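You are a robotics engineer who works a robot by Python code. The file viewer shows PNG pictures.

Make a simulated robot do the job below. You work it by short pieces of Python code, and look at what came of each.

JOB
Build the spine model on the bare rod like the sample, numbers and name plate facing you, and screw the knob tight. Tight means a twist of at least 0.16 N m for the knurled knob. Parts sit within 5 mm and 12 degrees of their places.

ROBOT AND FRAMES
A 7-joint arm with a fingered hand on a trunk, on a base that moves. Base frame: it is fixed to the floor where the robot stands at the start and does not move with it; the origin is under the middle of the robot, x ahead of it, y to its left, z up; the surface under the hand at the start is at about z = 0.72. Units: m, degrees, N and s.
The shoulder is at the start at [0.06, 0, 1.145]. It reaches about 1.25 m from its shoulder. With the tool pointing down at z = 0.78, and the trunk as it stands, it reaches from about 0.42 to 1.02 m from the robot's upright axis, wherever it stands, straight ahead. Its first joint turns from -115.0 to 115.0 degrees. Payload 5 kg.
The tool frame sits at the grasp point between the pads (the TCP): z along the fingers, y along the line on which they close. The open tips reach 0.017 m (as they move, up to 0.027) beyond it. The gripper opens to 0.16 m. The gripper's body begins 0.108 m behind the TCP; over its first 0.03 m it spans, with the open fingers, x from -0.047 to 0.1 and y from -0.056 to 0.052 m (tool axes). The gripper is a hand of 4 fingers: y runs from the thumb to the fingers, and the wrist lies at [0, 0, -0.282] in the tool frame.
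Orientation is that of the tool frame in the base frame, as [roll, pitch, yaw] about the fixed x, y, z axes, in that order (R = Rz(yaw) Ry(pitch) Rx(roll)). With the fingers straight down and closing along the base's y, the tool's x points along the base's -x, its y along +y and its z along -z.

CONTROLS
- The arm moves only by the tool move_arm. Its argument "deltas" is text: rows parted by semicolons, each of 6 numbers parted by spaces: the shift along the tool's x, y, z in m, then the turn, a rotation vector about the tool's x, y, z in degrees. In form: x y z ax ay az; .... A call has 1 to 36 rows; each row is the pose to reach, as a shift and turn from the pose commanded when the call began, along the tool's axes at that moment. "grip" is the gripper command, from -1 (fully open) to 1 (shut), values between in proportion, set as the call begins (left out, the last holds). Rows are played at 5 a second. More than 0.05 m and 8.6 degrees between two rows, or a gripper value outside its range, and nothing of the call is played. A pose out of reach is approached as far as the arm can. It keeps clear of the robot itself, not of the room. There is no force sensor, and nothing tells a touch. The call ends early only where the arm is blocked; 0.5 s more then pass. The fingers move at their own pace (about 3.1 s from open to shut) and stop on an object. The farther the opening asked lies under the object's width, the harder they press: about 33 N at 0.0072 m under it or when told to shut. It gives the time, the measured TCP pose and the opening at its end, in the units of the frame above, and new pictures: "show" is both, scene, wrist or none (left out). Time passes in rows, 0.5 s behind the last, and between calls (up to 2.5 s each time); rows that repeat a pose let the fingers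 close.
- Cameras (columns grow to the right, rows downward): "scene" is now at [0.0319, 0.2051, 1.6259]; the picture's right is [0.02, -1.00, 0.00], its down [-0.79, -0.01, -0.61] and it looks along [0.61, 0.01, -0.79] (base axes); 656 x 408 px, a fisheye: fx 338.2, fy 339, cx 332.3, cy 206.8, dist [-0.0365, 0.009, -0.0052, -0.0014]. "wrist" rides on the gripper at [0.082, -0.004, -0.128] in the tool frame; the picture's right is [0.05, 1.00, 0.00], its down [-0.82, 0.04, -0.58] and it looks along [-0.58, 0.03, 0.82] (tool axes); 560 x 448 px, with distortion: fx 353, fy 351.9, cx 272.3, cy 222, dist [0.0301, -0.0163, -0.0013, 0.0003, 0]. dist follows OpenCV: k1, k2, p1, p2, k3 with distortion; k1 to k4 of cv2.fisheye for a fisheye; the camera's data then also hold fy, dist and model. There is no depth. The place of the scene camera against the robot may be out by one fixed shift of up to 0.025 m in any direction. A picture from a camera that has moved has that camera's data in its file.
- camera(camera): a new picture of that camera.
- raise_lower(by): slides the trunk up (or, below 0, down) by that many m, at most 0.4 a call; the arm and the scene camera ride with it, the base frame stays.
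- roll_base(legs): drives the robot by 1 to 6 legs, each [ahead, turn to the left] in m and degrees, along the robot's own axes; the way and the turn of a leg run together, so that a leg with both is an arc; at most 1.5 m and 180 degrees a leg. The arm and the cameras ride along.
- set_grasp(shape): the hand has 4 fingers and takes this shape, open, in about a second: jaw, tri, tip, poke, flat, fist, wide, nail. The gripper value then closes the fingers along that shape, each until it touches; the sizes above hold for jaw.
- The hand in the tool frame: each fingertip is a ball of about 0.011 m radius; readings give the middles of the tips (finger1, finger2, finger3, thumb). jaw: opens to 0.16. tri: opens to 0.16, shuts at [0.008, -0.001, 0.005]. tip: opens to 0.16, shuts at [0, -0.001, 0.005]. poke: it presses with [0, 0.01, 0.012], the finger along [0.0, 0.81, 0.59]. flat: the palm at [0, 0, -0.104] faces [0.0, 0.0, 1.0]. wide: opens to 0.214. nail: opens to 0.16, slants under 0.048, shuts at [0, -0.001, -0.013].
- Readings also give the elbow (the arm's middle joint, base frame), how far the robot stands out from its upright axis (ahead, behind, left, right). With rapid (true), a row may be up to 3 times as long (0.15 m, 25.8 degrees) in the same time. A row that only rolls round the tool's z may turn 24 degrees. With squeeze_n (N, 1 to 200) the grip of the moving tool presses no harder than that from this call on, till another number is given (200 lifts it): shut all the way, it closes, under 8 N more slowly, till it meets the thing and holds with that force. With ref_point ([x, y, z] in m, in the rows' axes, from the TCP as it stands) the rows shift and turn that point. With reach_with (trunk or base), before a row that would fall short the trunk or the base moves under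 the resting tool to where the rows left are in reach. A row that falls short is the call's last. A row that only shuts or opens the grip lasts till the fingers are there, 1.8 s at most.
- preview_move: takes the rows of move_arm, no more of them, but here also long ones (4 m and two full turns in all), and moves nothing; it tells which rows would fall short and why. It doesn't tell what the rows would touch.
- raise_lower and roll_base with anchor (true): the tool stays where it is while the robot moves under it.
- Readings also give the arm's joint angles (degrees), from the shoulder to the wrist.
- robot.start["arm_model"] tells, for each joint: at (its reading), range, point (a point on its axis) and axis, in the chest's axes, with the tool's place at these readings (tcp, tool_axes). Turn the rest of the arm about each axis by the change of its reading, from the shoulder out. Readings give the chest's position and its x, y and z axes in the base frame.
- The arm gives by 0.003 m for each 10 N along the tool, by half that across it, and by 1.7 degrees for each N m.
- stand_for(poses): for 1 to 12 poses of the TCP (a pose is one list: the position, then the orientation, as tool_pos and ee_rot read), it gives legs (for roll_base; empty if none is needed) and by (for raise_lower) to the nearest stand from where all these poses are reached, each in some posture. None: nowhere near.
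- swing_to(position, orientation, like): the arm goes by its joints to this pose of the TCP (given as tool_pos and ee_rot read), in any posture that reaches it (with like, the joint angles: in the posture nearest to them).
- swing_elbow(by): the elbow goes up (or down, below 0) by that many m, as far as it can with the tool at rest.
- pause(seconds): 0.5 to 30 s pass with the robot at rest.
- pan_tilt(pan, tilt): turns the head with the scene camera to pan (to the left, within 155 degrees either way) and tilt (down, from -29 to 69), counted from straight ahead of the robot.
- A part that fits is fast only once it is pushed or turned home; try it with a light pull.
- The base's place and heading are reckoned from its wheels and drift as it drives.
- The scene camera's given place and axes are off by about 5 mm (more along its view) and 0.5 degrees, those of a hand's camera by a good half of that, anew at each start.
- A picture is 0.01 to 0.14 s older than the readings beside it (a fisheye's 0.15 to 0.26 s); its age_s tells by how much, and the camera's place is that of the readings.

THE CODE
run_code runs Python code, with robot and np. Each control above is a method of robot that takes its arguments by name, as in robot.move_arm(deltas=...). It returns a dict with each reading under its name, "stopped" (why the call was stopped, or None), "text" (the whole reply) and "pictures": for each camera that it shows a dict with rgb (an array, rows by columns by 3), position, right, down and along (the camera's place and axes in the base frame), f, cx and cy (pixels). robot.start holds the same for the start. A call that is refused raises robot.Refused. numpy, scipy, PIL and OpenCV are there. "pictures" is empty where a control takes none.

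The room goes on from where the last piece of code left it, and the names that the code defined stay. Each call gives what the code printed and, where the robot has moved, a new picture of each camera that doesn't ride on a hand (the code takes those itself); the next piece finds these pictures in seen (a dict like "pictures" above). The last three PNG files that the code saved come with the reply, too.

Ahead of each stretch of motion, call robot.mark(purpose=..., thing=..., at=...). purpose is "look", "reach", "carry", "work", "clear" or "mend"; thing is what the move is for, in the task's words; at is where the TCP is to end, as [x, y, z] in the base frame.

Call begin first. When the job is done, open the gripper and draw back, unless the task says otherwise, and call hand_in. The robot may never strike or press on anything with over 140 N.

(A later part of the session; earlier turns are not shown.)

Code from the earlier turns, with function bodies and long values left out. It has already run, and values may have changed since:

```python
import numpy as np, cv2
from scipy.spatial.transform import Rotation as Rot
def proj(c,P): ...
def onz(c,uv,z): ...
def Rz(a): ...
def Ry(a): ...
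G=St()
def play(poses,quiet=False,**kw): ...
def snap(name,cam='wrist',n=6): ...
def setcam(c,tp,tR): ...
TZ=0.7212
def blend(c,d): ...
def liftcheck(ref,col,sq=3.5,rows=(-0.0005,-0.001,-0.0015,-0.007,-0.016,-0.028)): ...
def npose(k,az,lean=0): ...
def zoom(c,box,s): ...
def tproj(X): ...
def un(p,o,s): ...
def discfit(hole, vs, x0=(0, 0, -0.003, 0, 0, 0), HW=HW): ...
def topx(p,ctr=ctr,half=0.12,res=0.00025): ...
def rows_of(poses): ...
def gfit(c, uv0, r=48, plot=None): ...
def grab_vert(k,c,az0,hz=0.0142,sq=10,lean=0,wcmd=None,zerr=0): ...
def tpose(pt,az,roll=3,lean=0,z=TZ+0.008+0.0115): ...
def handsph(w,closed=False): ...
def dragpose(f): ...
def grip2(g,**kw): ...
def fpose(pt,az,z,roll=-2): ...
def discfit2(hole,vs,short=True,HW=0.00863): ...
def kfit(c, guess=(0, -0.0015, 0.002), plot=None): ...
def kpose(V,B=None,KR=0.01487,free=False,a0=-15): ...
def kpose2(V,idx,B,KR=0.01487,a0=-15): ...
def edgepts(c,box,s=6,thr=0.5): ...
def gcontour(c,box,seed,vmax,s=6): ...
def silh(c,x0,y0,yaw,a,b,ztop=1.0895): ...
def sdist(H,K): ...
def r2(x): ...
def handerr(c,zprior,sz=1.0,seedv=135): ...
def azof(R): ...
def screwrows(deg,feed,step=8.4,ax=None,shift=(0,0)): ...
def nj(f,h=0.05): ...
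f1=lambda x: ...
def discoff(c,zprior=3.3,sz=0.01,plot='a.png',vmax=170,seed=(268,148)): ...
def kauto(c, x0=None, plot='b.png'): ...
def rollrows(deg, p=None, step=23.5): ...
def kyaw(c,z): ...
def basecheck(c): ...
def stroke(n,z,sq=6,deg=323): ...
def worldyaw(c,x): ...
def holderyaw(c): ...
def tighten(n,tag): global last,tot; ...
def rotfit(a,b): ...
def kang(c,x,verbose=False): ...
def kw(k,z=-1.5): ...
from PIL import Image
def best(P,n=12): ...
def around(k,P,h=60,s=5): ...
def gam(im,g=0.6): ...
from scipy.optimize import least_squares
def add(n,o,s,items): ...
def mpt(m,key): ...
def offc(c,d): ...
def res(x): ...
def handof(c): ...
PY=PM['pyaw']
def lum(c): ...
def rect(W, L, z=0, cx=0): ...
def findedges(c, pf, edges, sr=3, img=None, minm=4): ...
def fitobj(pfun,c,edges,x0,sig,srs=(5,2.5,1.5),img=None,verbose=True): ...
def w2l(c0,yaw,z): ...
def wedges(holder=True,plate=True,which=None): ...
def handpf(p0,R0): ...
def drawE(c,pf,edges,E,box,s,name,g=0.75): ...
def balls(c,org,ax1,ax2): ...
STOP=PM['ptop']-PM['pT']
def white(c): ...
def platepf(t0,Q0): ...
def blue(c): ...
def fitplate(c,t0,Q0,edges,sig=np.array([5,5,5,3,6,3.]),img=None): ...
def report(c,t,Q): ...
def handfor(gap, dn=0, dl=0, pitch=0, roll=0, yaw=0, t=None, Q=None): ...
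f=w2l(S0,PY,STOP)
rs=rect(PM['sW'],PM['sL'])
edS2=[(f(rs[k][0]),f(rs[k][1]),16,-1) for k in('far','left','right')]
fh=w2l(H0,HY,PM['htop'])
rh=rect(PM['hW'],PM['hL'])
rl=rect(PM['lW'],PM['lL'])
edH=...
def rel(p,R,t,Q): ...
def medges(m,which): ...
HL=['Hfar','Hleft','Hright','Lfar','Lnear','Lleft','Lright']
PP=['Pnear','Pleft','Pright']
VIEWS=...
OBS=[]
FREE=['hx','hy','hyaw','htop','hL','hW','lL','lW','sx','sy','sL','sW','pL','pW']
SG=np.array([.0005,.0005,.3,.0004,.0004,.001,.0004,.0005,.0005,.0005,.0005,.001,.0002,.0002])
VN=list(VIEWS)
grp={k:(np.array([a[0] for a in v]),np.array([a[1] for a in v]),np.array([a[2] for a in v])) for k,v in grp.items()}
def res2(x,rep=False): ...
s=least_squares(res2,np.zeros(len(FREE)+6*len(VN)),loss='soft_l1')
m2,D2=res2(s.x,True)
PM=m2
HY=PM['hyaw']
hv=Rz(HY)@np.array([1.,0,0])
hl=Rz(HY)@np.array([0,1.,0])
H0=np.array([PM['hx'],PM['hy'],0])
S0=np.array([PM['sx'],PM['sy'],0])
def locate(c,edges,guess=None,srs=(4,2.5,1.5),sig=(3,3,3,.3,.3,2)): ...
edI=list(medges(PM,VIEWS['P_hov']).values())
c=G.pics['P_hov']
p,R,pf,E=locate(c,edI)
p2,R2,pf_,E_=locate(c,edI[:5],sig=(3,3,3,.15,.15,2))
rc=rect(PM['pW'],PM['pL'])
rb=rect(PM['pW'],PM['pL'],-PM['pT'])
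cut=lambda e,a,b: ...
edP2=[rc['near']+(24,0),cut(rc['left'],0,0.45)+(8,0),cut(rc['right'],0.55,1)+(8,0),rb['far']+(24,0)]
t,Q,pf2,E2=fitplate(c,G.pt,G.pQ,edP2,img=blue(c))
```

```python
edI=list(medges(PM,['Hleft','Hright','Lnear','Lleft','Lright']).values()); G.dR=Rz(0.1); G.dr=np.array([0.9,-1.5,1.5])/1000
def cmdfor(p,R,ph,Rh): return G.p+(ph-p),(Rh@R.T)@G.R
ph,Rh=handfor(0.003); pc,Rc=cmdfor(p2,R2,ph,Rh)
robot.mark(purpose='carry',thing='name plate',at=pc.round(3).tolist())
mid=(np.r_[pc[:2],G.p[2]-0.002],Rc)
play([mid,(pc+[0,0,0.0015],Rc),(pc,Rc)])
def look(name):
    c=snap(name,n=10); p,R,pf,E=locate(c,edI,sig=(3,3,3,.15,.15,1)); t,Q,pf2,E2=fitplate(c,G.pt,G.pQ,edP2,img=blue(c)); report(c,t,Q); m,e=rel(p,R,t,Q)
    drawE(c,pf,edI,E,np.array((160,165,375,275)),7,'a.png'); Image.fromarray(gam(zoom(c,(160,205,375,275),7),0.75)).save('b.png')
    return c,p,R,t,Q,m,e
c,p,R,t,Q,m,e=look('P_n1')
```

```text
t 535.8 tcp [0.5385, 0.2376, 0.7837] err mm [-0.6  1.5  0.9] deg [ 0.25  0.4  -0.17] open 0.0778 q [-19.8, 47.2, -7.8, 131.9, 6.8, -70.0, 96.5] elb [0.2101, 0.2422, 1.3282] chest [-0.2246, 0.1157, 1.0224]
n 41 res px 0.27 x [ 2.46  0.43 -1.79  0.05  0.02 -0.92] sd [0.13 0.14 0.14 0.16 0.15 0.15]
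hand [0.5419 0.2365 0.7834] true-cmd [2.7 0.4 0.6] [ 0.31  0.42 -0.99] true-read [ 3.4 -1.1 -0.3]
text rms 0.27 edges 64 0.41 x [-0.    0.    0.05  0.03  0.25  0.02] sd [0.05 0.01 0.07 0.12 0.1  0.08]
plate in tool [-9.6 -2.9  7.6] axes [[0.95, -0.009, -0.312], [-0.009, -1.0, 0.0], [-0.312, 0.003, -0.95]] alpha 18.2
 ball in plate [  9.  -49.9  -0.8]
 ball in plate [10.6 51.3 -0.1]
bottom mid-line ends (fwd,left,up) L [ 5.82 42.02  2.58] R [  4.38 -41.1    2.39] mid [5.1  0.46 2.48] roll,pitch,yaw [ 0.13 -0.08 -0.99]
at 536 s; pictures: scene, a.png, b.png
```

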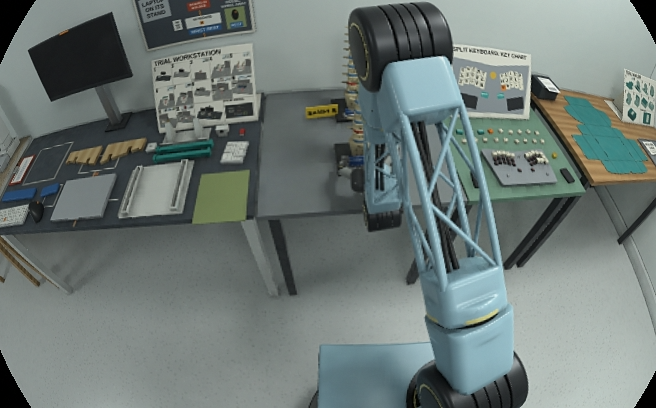

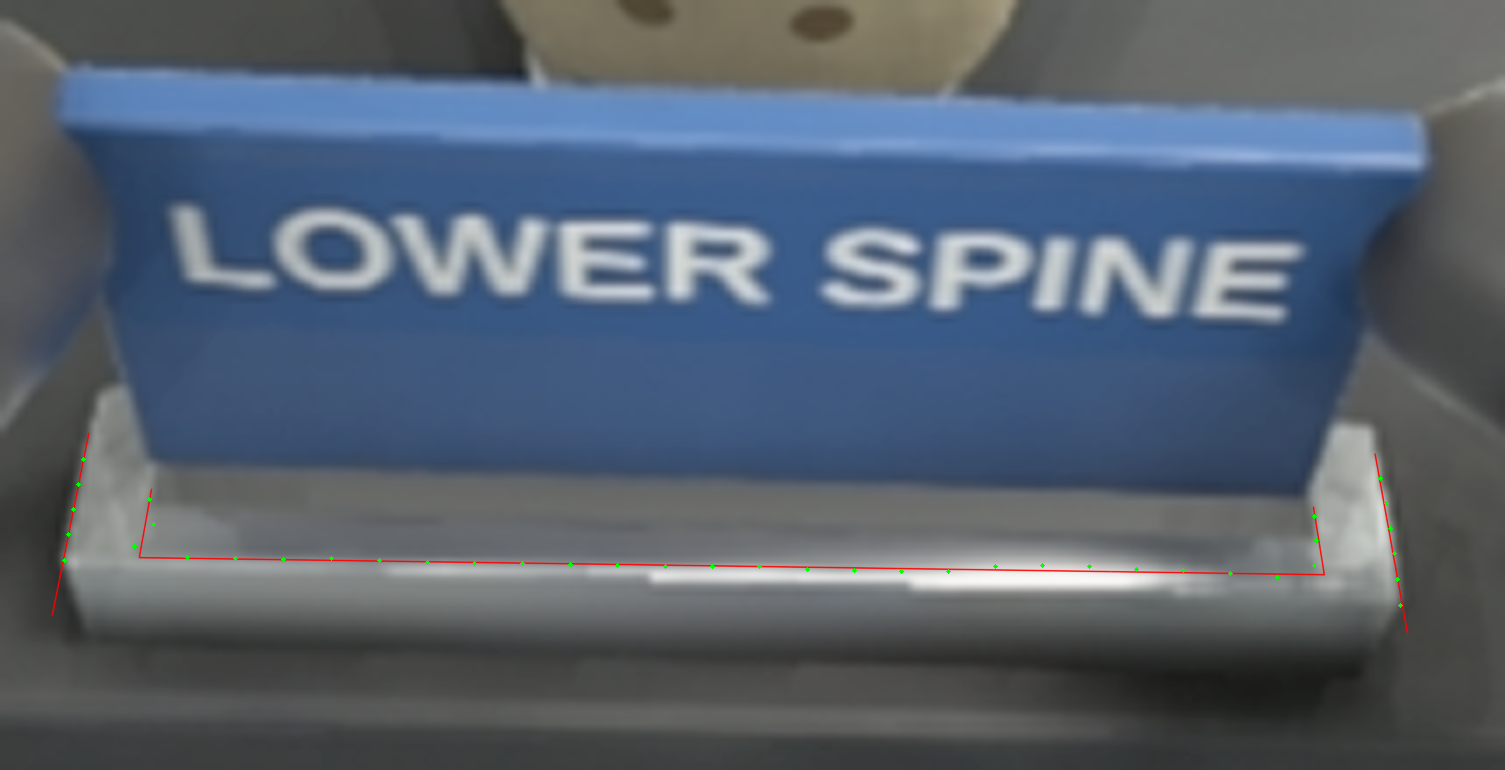

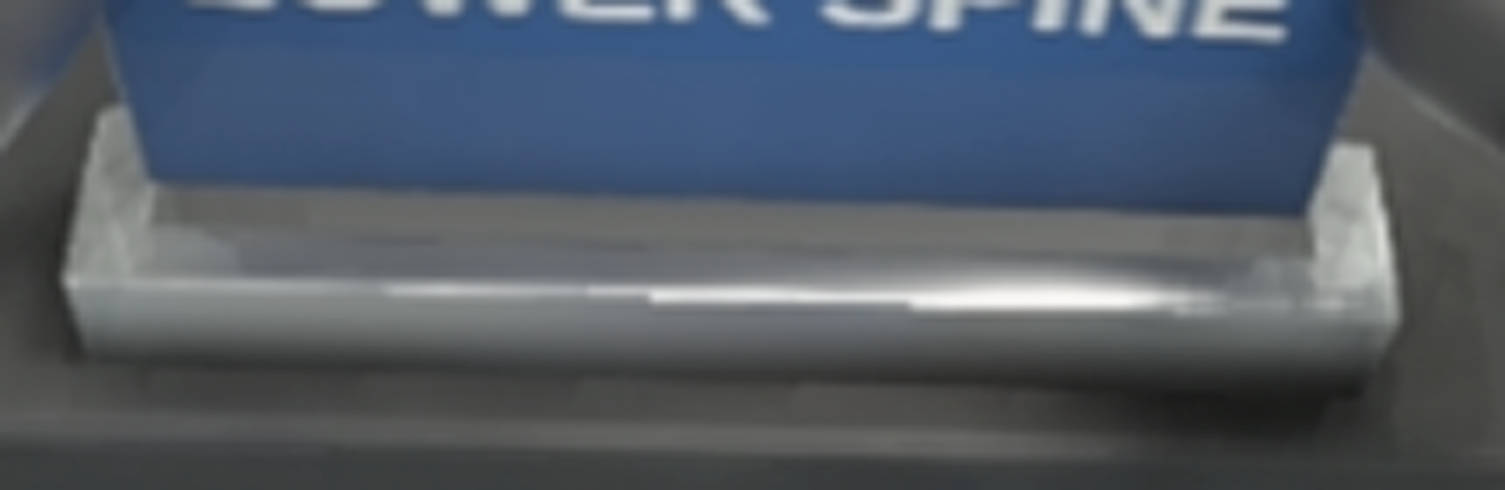

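```python
c0=G.pics['P_hov']; c0['hp'],c0['hR']=p2,R2; cc0=dict(c0); cc0.pop('raw',None); setcam(cc0,p2,R2)
def mkedge(ua,ub,z,pol,n=16):
    a,b=onz(cc0,np.array([ua,ub],float),z); pf_=lambda X:proj(cc0,X)
    for sr in (3,1.5):
        E=findedges(c0,pf_,[(a,b,n,pol)],sr); X=onz(cc0,np.array([e[1] for e in E]),z); m=X.mean(0); d=np.linalg.svd(X-m)[2][0]
        a=m+d*((a-m)@d); b=m+d*((b-m)@d)
    print(len(E),'rms mm',(np.linalg.norm(np.cross(X-m,d),axis=1).mean()*1000).round(2),'yaw',(np.degrees(np.arctan2(d[1],d[0]))%90).round(2))
    return (a,b,n,pol)
U=lambda x,y:un((x,y),(120,165),5)
edT=[mkedge(U(560,858),U(1015,843),STOP,0),mkedge(U(545,890),U(535,1150),STOP,0),mkedge(U(1033,860),U(1070,1150),STOP,0),
     mkedge(U(100,572),U(1320,612),TZ,0,30),mkedge(U(1352,400),U(1378,530),0.7395,0,8),
     mkedge((175,110),(205,111),0.7405,0,8),mkedge((330,116),(362,117),0.7405,0,8),mkedge((367,122),(375,165),0.7405,0,8),mkedge((171,115),(160,155),0.7405,0,8)]
edT+=list(medges(PM,['Hleft','Hright']).values())
def look(name,fresh=True,srs=(6,2.5,1.5)):
    c=snap(name,n=10) if fresh else G.pics[name]
    p,R,pf,E=locate(c,edT,sig=(3,3,3,.2,.2,.5),srs=srs); t,Q,pf2,E2=fitplate(c,G.pt,G.pQ,edP2,img=blue(c)); report(c,t,Q); m,e=rel(p,R,t,Q)
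    drawE(c,pf,wedges(plate=False),[],np.array((160,165,375,275)),7,'a.png'); Image.fromarray(gam(zoom(c,(160,205,375,275),7),0.75)).save('b.png'); drawE(c,pf,edT,E,np.array((100,90,420,448)),3,'c.png')
    return c,p,R,t,Q,m,e
look('P_hov',False); c,p,R,t,Q,m,e=look('P_n1',False)
```

```text
16 rms mm 0.09 yaw 10.6
16 rms mm 0.05 yaw 9.45
16 rms mm 0.04 yaw 9.07
28 rms mm 0.09 yaw 5.9
8 rms mm 0.03 yaw 6.29
8 rms mm 0.04 yaw 6.49
8 rms mm 0.11 yaw 5.98
8 rms mm 0.03 yaw 5.81
8 rms mm 0.05 yaw 6.03
n 128 res px 0.1 x [-0.   -0.02 -0.06  0.02  0.    0.03] sd [0.04 0.06 0.08 0.05 0.04 0.02]
hand [0.5351 0.2338 0.7905] true-cmd [-2.2 -0.6  1.1] [0.22 0.25 0.03] true-read [ 0.9 -1.5  1.4]
text rms 0.26 edges 64 0.4 x [-0.01  0.    0.02  0.01  0.04  0.01] sd [0.05 0.01 0.07 0.12 0.1  0.08]
plate in tool [-9.6 -2.9  7.6] axes [[0.951, -0.009, -0.309], [-0.01, -1.0, 0.001], [-0.308, 0.002, -0.951]] alpha 18.0
 ball in plate [  9.  -49.9  -0.8]
 ball in plate [10.7 51.3 -0. ]
bottom mid-line ends (fwd,left,up) L [-2.72 40.39 10.  ] R [ -1.46 -42.74   9.26] mid [-2.09 -1.18  9.63] roll,pitch,yaw [0.51 0.1  0.87]
n 121 res px 0.15 x [-1.1   0.15 -1.72 -0.08 -0.01 -0.12] sd [0.04 0.05 0.09 0.05 0.04 0.02]
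hand [0.5383 0.2363 0.7835] true-cmd [-0.8  0.1  0.7] [ 0.18  0.4  -0.19] true-read [-0.2 -1.3 -0.2]
text rms 0.27 edges 64 0.41 x [-0.    0.    0.05  0.03  0.25  0.02] sd [0.05 0.01 0.07 0.12 0.1  0.08]
plate in tool [-9.6 -2.9  7.6] axes [[0.95, -0.009, -0.312], [-0.009, -1.0, 0.0], [-0.312, 0.003, -0.95]] alpha 18.2
 ball in plate [  9.  -49.9  -0.8]
 ball in plate [10.6 51.3 -0.1]
bottom mid-line ends (fwd,left,up) L [ 1.64 42.14  2.55] R [  1.35 -41.     2.55] mid [1.5  0.57 2.55] roll,pitch,yaw [-0.   -0.09 -0.19]
at 536 s; pictures: a.png, b.png, c.png
```

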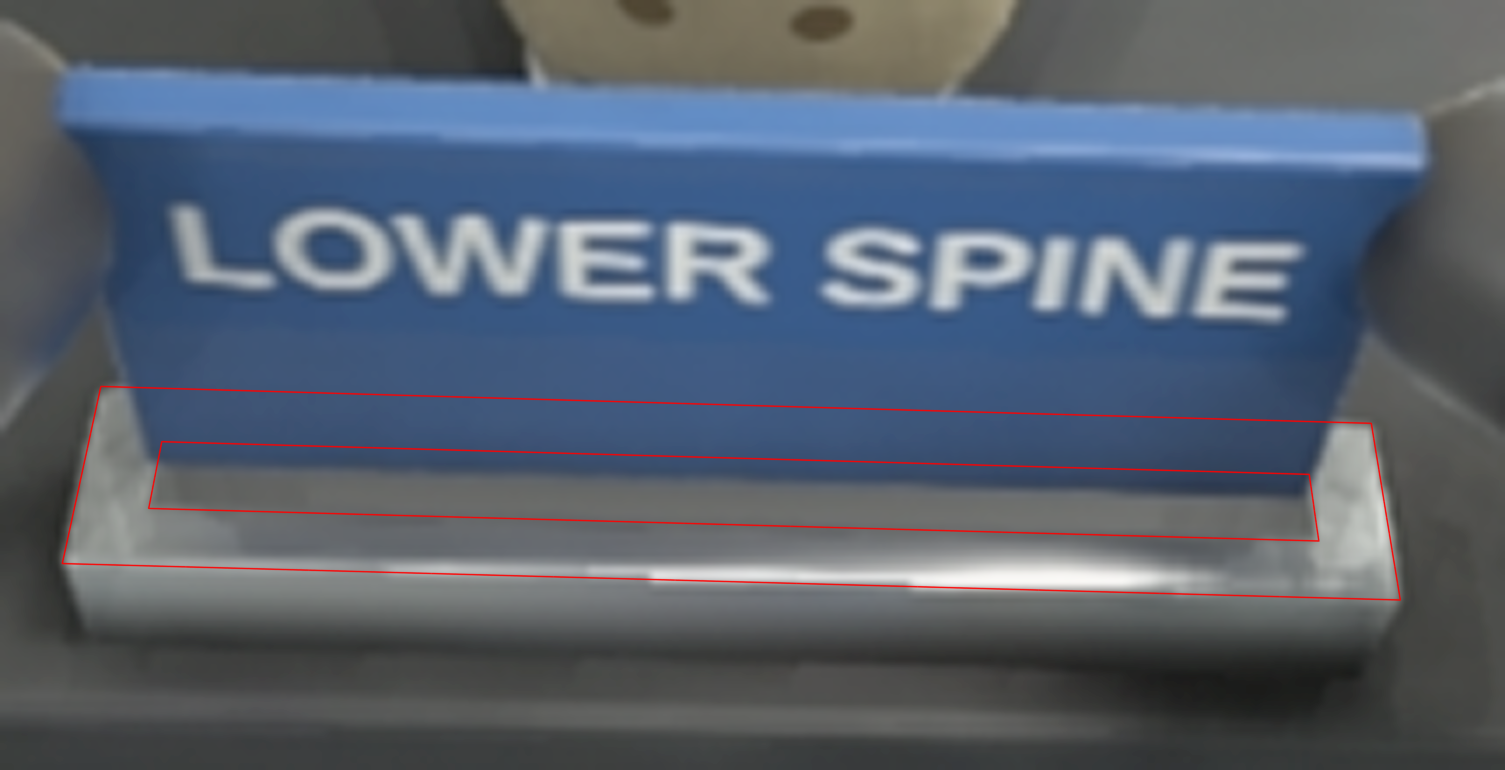

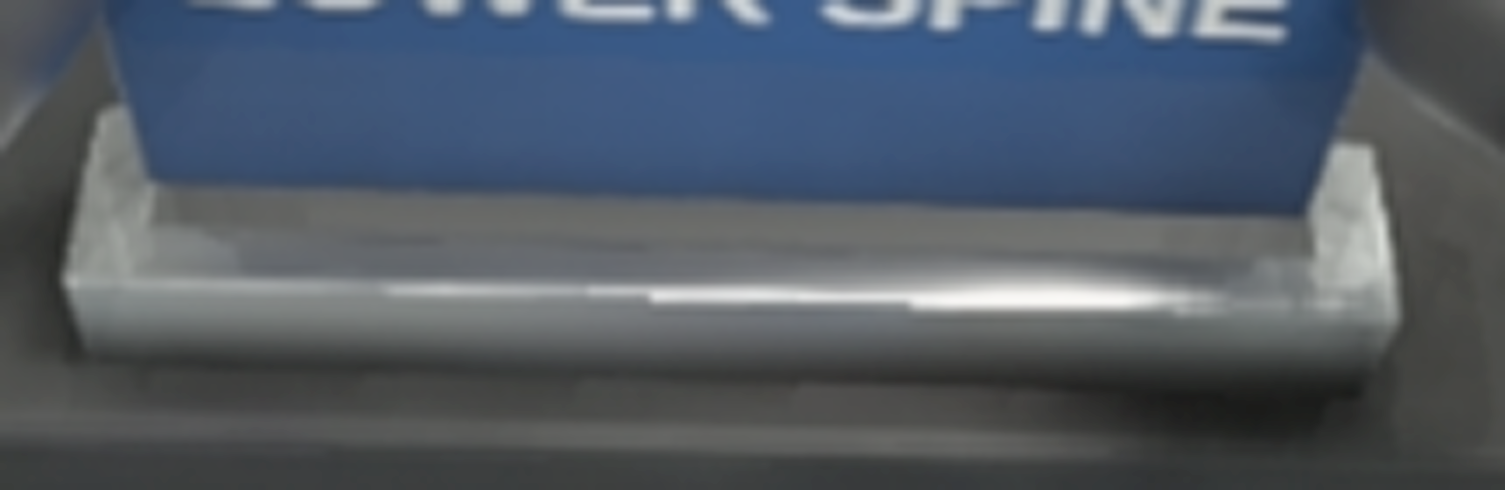

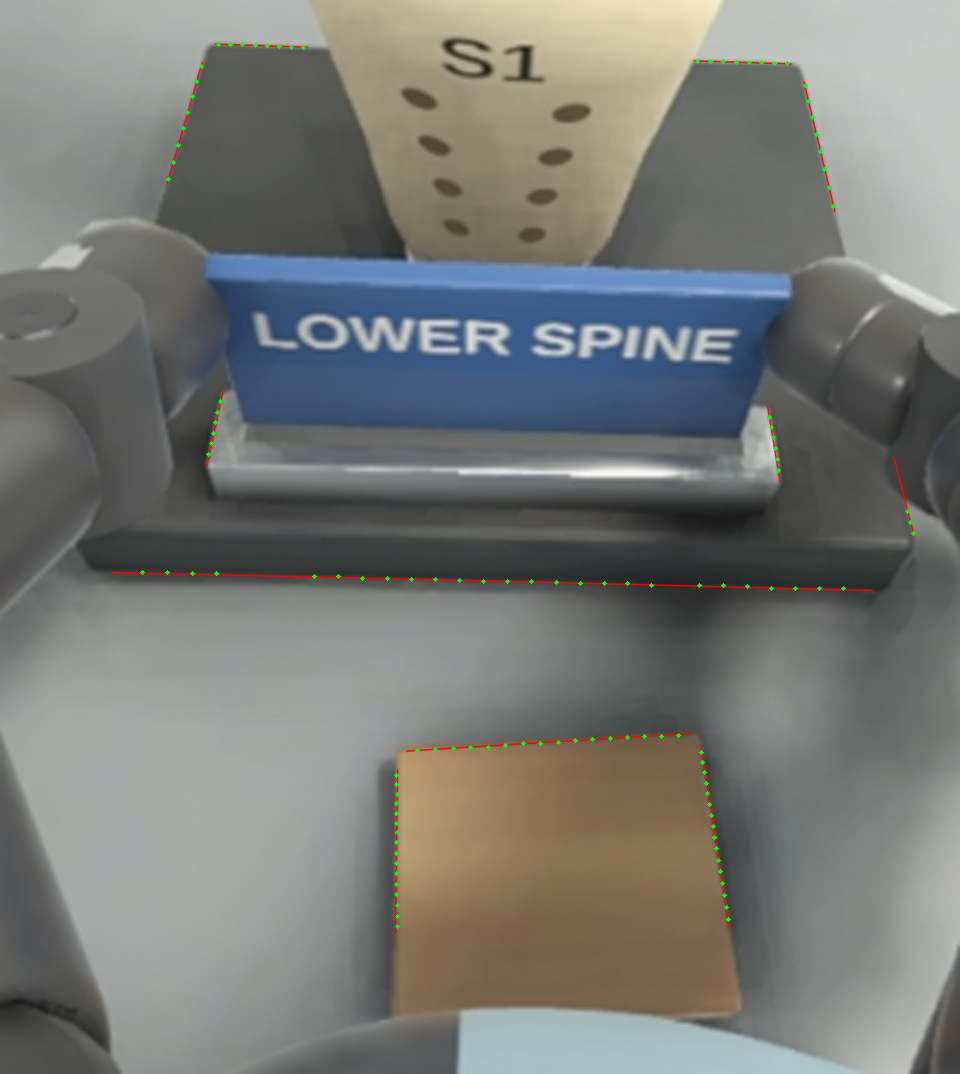

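```python
G.dr=np.array([0.3,-1.4,0.5])/1000
tg=G.p-hv*0.0015-hl*0.0005+[0,0,-0.0014]
robot.mark(purpose='carry',thing='name plate',at=tg.round(3).tolist())
play([(tg,G.R)])
c,p,R,t,Q,m,e=look('P_n2')
```

```text
t 536.3 tcp [0.5366, 0.2362, 0.7822] err mm [-1.1  0.7  0.8] deg [ 0.25  0.4  -0.17] open 0.0778 q [-19.7, 47.3, -7.8, 132.0, 6.8, -70.2, 96.5] elb [0.213, 0.2418, 1.3302] chest [-0.2248, 0.1156, 1.0224]
n 127 res px 0.14 x [ 0.4   0.61 -0.16 -0.09 -0.07 -0.08] sd [0.04 0.05 0.08 0.05 0.04 0.02]
hand [0.5373 0.2354 0.7825] true-cmd [-0.4 -0.1  1.1] [ 0.16  0.33 -0.16] true-read [ 0.7 -0.8  0.3]
text rms 0.27 edges 64 0.41 x [-0.01  0.    0.06  0.02  0.25  0.01] sd [0.05 0.01 0.07 0.12 0.1  0.08]
plate in tool [-9.6 -2.9  7.6] axes [[0.95, -0.009, -0.312], [-0.009, -1.0, 0.001], [-0.312, 0.002, -0.95]] alpha 18.2
 ball in plate [  9.  -49.9  -0.8]
 ball in plate [10.7 51.3 -0.1]
bottom mid-line ends (fwd,left,up) L [ 0.57 41.39  1.59] R [  0.32 -41.75   1.64] mid [ 0.44 -0.18  1.62] roll,pitch,yaw [-0.04 -0.16 -0.17]
at 536 s; pictures: scene, a.png, b.png, c.png
```

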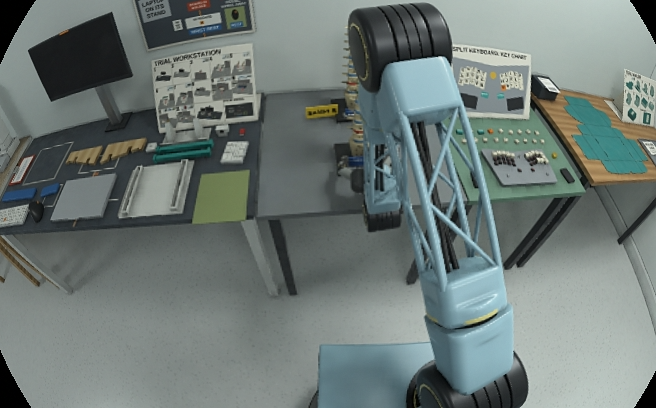

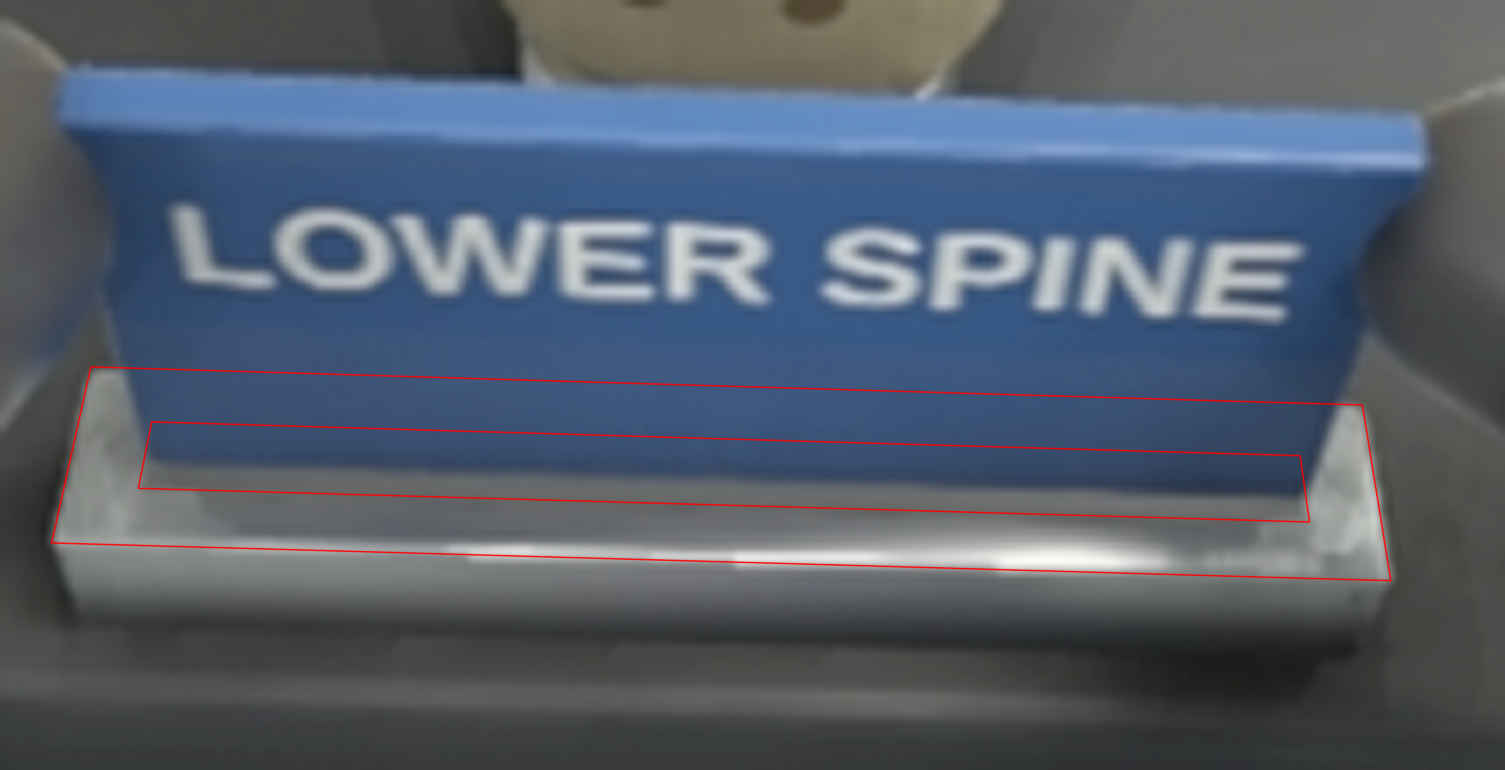

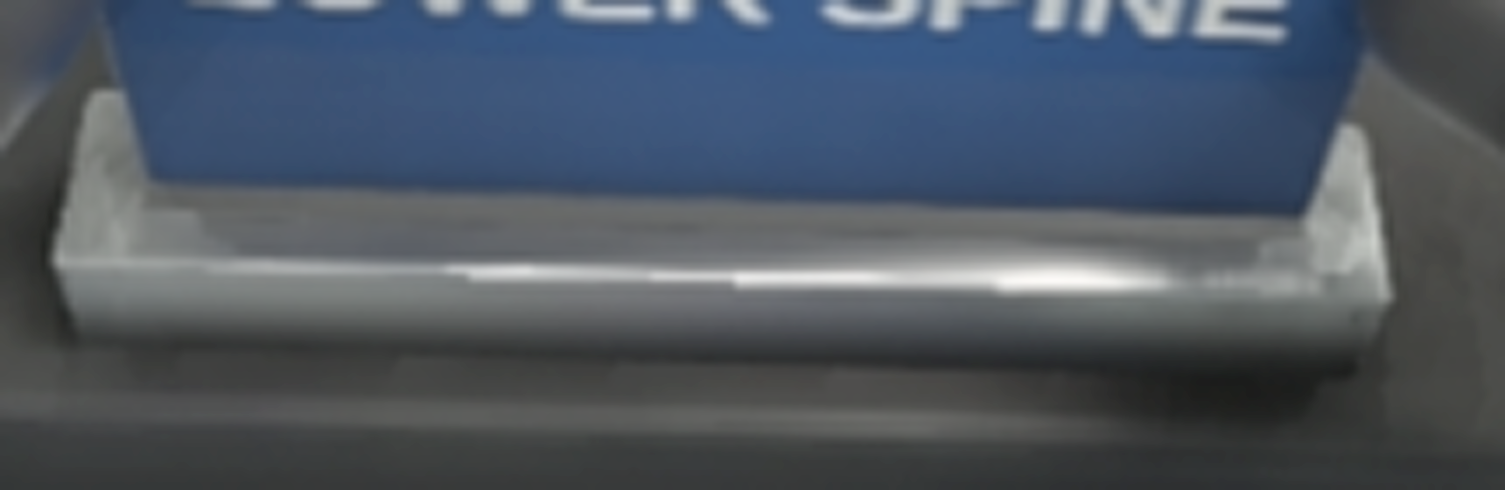

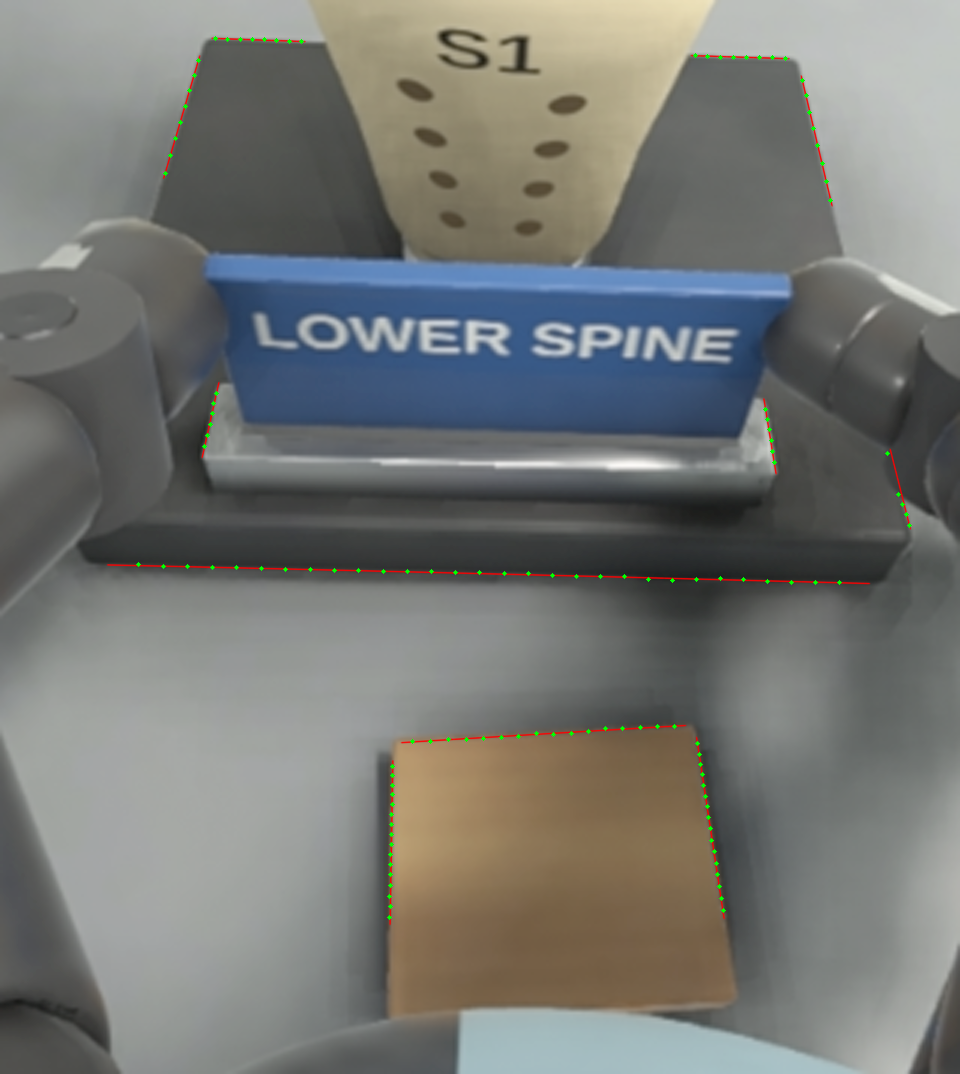

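```python
p1=G.p-hv*0.0005+hl*0.0001
robot.mark(purpose='carry',thing='name plate',at=(p1+[0,0,-0.0048]).round(3).tolist())
play([(p1+[0,0,-0.0007],G.R),(p1+[0,0,-0.0025],G.R),(p1+[0,0,-0.0048],G.R)])
edP2full=edP2; edP2=[cut(rc['left'],0.2,0.45)+(6,0),cut(rc['right'],0.55,0.8)+(6,0),rb['far']+(24,0)]
c,p,R,t,Q,m,e=look('P_n3'); print(G.last['fingertips'])
```

```text
t 537.5 tcp [0.5361, 0.237, 0.7808] err mm [-1.1  1.5  4.2] deg [ 0.16 -0.   -0.25] open 0.0777 q [-19.7, 48.0, -7.7, 131.9, 7.0, -71.1, 96.4] elb [0.2134, 0.2436, 1.3236] chest [-0.225, 0.1156, 1.0225]
n 120 res px 0.14 x [ 0.23  0.02 -1.74  0.01 -0.07  0.01] sd [0.04 0.05 0.08 0.04 0.04 0.02]
hand [0.5366 0.2356 0.7796] true-cmd [-0.6  0.1  3. ] [ 0.17 -0.07 -0.14] true-read [ 0.5 -1.4 -1.2]
text rms 0.25 edges 36 0.53 x [ 0.59  0.1  -0.42 -0.06 -2.04 -0.16] sd [0.05 0.02 0.08 0.22 0.25 0.13]
plate in tool [-9.  -2.8  7.2] axes [[0.962, -0.012, -0.274], [-0.013, -1.0, 0.002], [-0.274, 0.002, -0.962]] alpha 15.9
 ball in plate [  8.1 -49.9  -0.8]
 ball in plate [10.1 51.3  0.1]
bottom mid-line ends (fwd,left,up) L [-0.86 41.5  -0.88] R [ -1.09 -41.64  -0.52] mid [-0.98 -0.07 -0.7 ] roll,pitch,yaw [-0.25  1.73 -0.16]
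[[0.0306, 0.1025, 0.0023], [-0.0003, 0.047, 0.0056], [-0.0294, 0.095, 0.0038], [0.0001, -0.0542, 0.0044]]
at 537 s; pictures: scene, a.png, b.png, c.png
```

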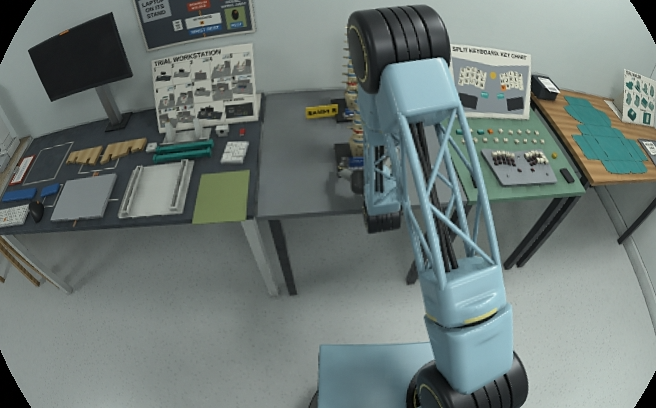

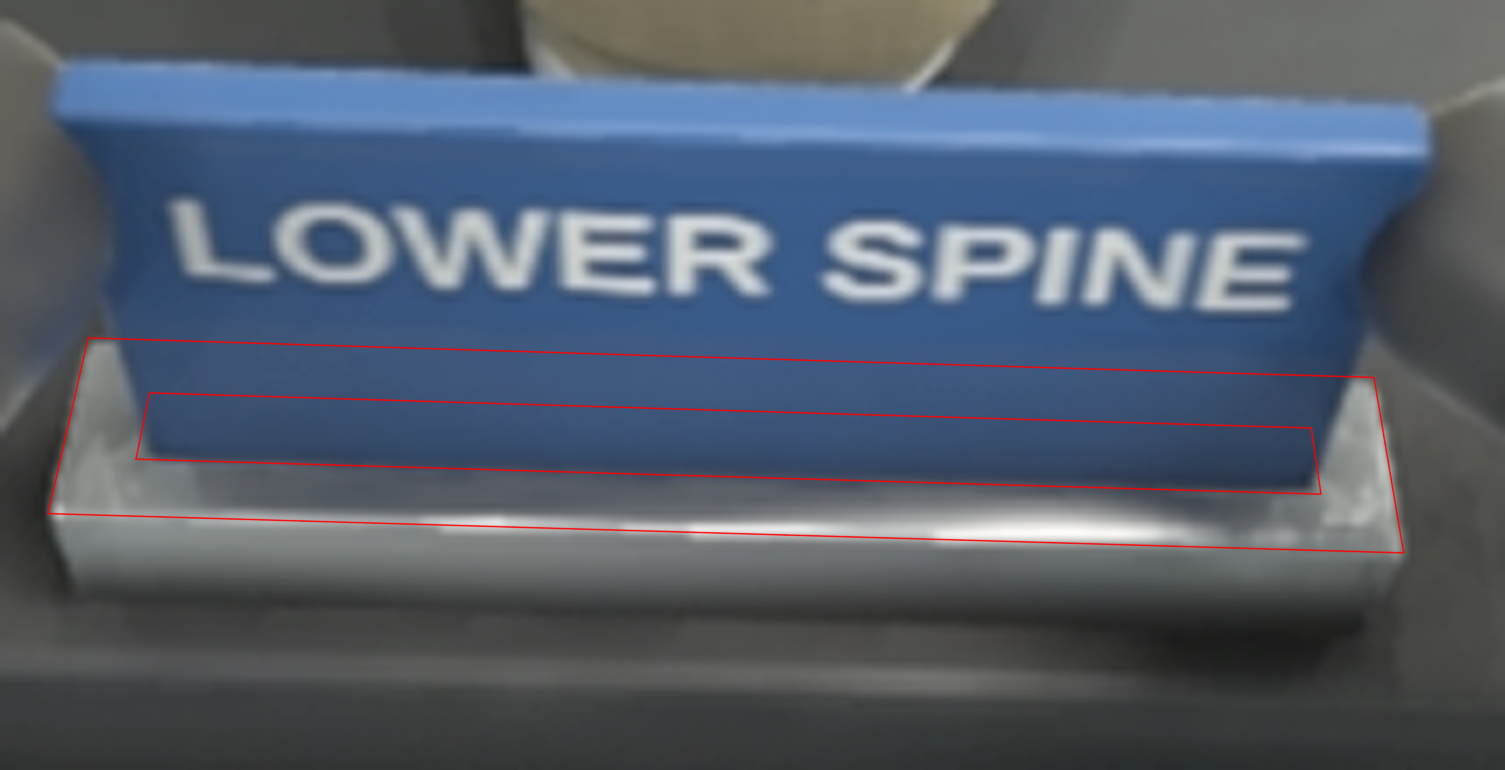

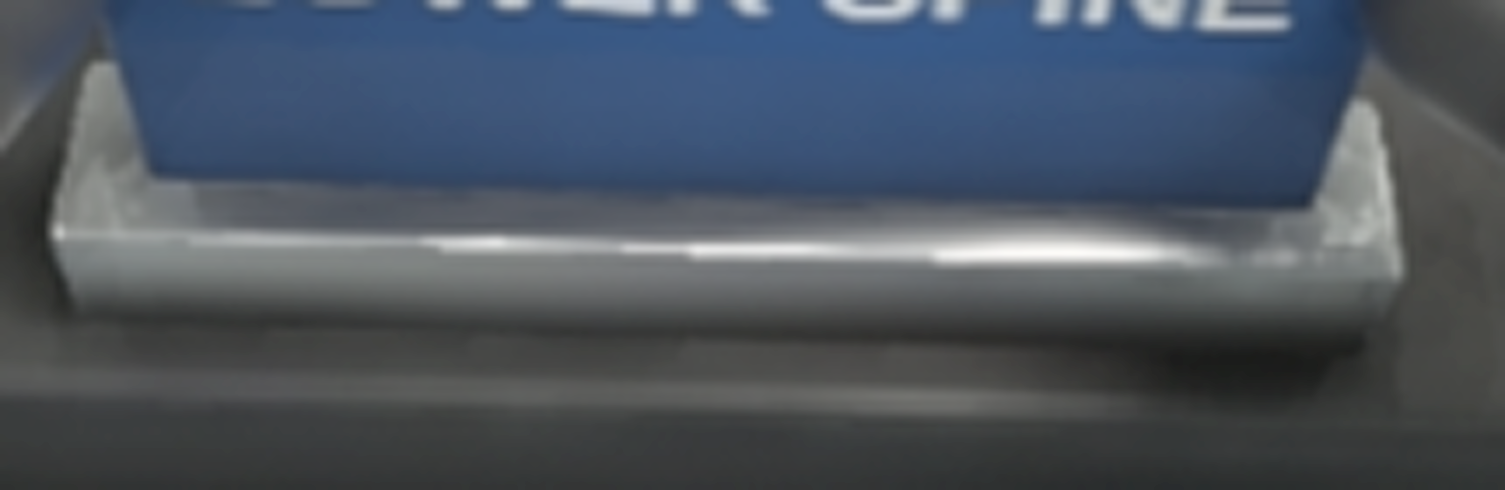

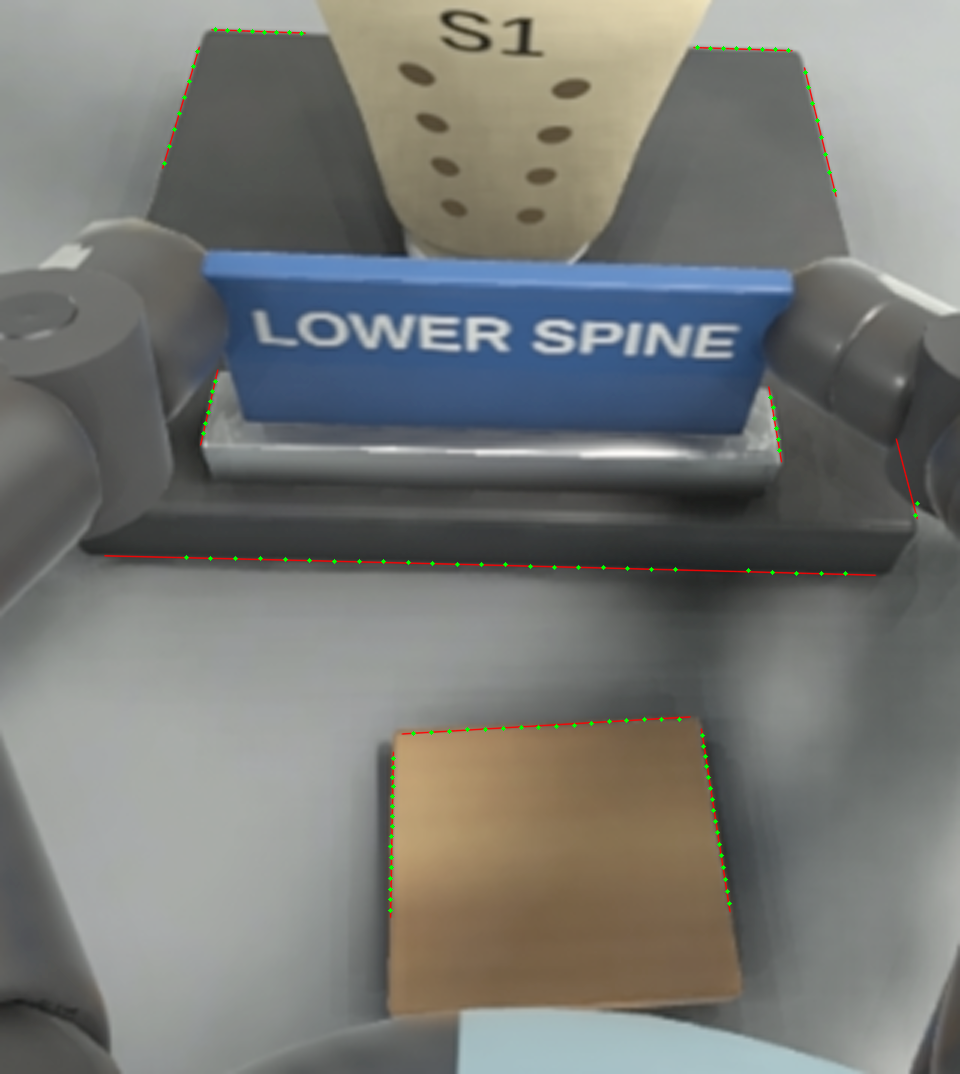

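```python
t,Q,pf2,E2=fitplate(c,G.pt,G.pQ,edP2full,img=blue(c)); report(c,t,Q); rel(p,R,t,Q)
cp=G.pics['P_n2']; t_,Q_,_,_=fitplate(cp,G.pt,G.pQ,edP2,img=blue(cp)); report(cp,t_,Q_); rel(cp['hp'],cp['hR'],t_,Q_)
c=snap('P_n3b',n=24)
rows=[np.hstack([gam(zoom(k,(160,210,215,250),14),0.7),gam(zoom(k,(315,214,370,254),14),0.7)]) for k in(cp,c)]
Image.fromarray(np.vstack(rows)).save('a.png')
```

```text
text rms 0.27 edges 64 0.45 x [ 0.69  0.1  -0.16 -0.01  0.19 -0.16] sd [0.05 0.01 0.08 0.13 0.1  0.09]
plate in tool [-8.9 -2.8  7.4] axes [[0.95, -0.012, -0.311], [-0.013, -1.0, 0.001], [-0.311, 0.003, -0.95]] alpha 18.1
 ball in plate [  8.1 -49.9  -0.8]
 ball in plate [10.1 51.3 -0.1]
bottom mid-line ends (fwd,left,up) L [ 0.07 41.5  -0.78] R [ -0.12 -41.64  -0.42] mid [-0.02 -0.07 -0.6 ] roll,pitch,yaw [-0.25 -0.49 -0.13]
text rms 0.25 edges 36 0.46 x [-0.1   0.   -0.18 -0.06 -1.82  0.01] sd [0.05 0.02 0.08 0.2  0.25 0.13]
plate in tool [-9.6 -2.8  7.4] axes [[0.961, -0.01, -0.278], [-0.01, -1.0, 0.002], [-0.278, 0.001, -0.961]] alpha 16.1
 ball in plate [  9.  -49.9  -0.8]
 ball in plate [10.7 51.2  0.1]
bottom mid-line ends (fwd,left,up) L [-0.28 41.39  1.48] R [ -0.6  -41.76   1.57] mid [-0.44 -0.18  1.53] roll,pitch,yaw [-0.06  1.91 -0.23]
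at 537 s; pictures: a.png
```

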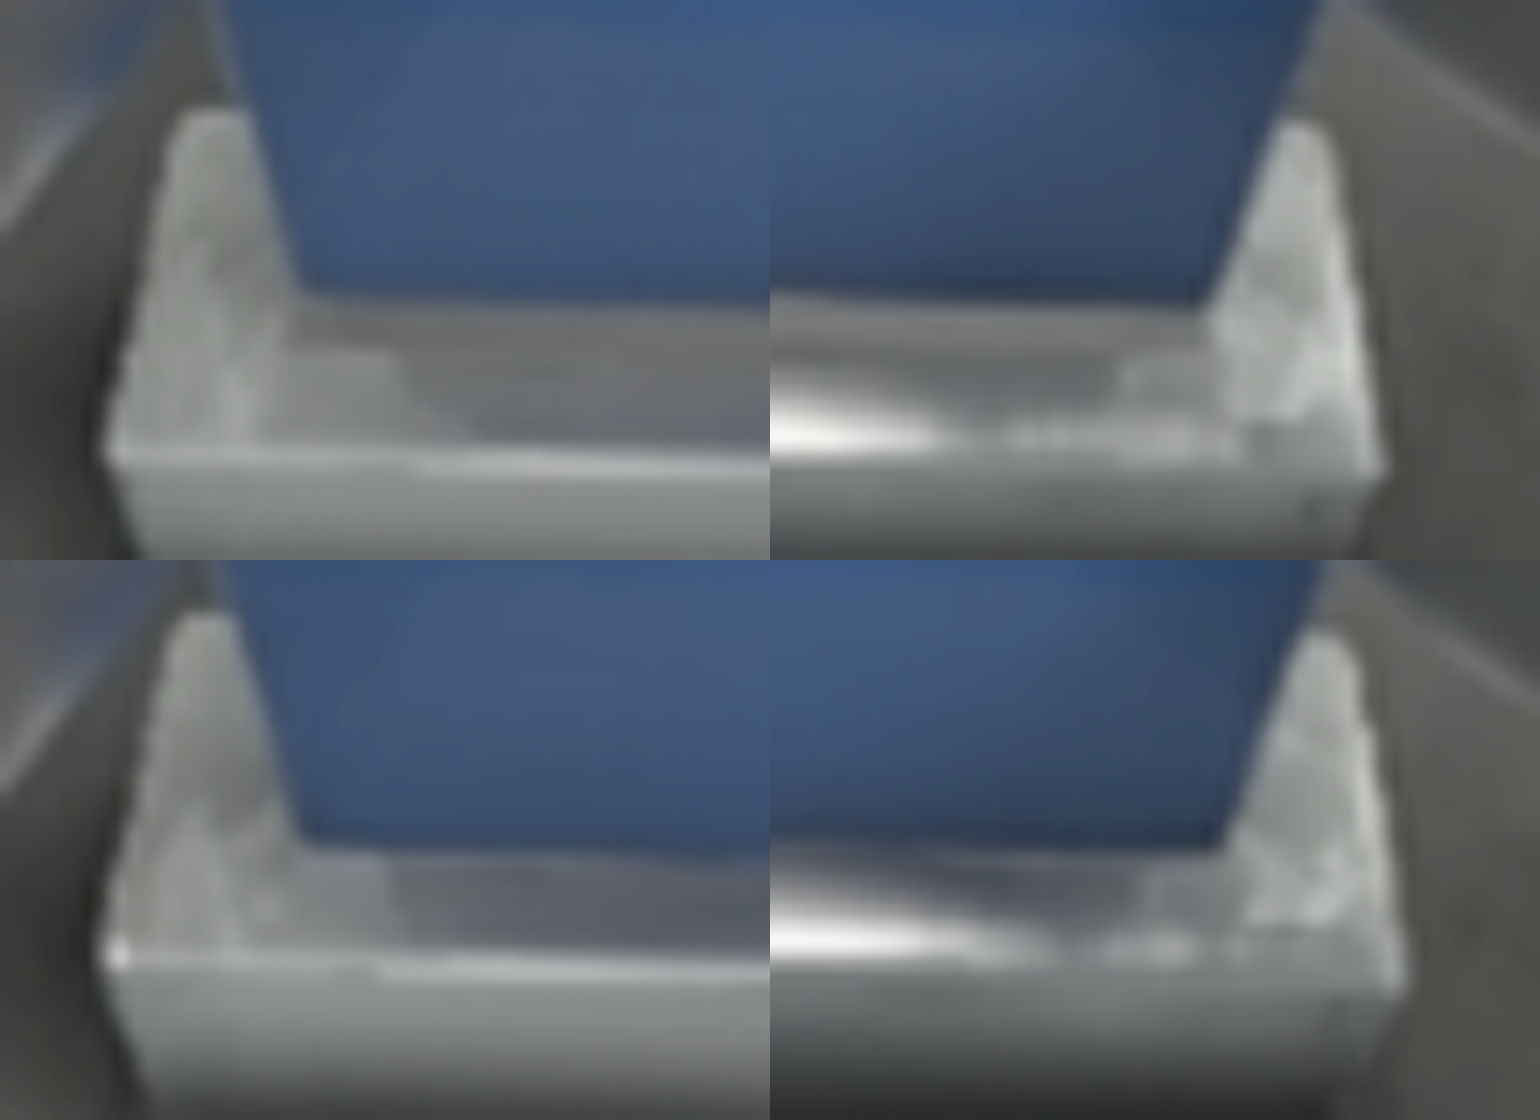

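```python
edP2=edP2full; G.pt,G.pQ=t.copy(),Q.copy()
tg=G.p+hv*0.0011+[0,0,0.0012]
robot.mark(purpose='work',thing='name plate',at=tg.round(3).tolist())
play([(G.p+[0,0,0.0015],G.R),(tg,G.R)])
c,p,R,t,Q,m,e=look('P_n4')
def ends(cs,name='c.png'): Image.fromarray(np.vstack([np.hstack([gam(zoom(k,(160,206,215,250),14),0.7),gam(zoom(k,(315,210,370,254),14),0.7)]) for k in cs])).save(name)
ends([G.pics['P_n3b'],c])
```

```text
t 537.9 tcp [0.5362, 0.237, 0.7811] err mm [-2.1  1.4  3.3] deg [ 0.16 -0.   -0.25] open 0.0777 q [-19.7, 47.9, -7.7, 131.9, 7.0, -71.0, 96.4] elb [0.209, 0.2439, 1.3241] chest [-0.225, 0.1156, 1.0224]
n 121 res px 0.13 x [ 0.12  0.05 -1.8  -0.01 -0.06 -0.  ] sd [0.04 0.05 0.08 0.04 0.04 0.02]
hand [0.5366 0.2356 0.7798] true-cmd [-1.7  0.   2. ] [ 0.15 -0.07 -0.15] true-read [ 0.4 -1.4 -1.3]
text rms 0.27 edges 64 0.44 x [-0.2   0.01  0.04  0.02  0.1  -0.01] sd [0.05 0.01 0.07 0.11 0.1  0.07]
plate in tool [-9.1 -2.7  7.5] axes [[0.95, -0.012, -0.313], [-0.013, -1.0, 0.001], [-0.313, 0.003, -0.95]] alpha 18.2
 ball in plate [  8.3 -49.9  -0.8]
 ball in plate [10.3 51.3 -0.1]
bottom mid-line ends (fwd,left,up) L [ 0.07 41.51 -0.76] R [ -0.11 -41.63  -0.36] mid [-0.02 -0.06 -0.56] roll,pitch,yaw [-0.27 -0.59 -0.13]
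at 538 s; pictures: scene, a.png, b.png, c.png
```

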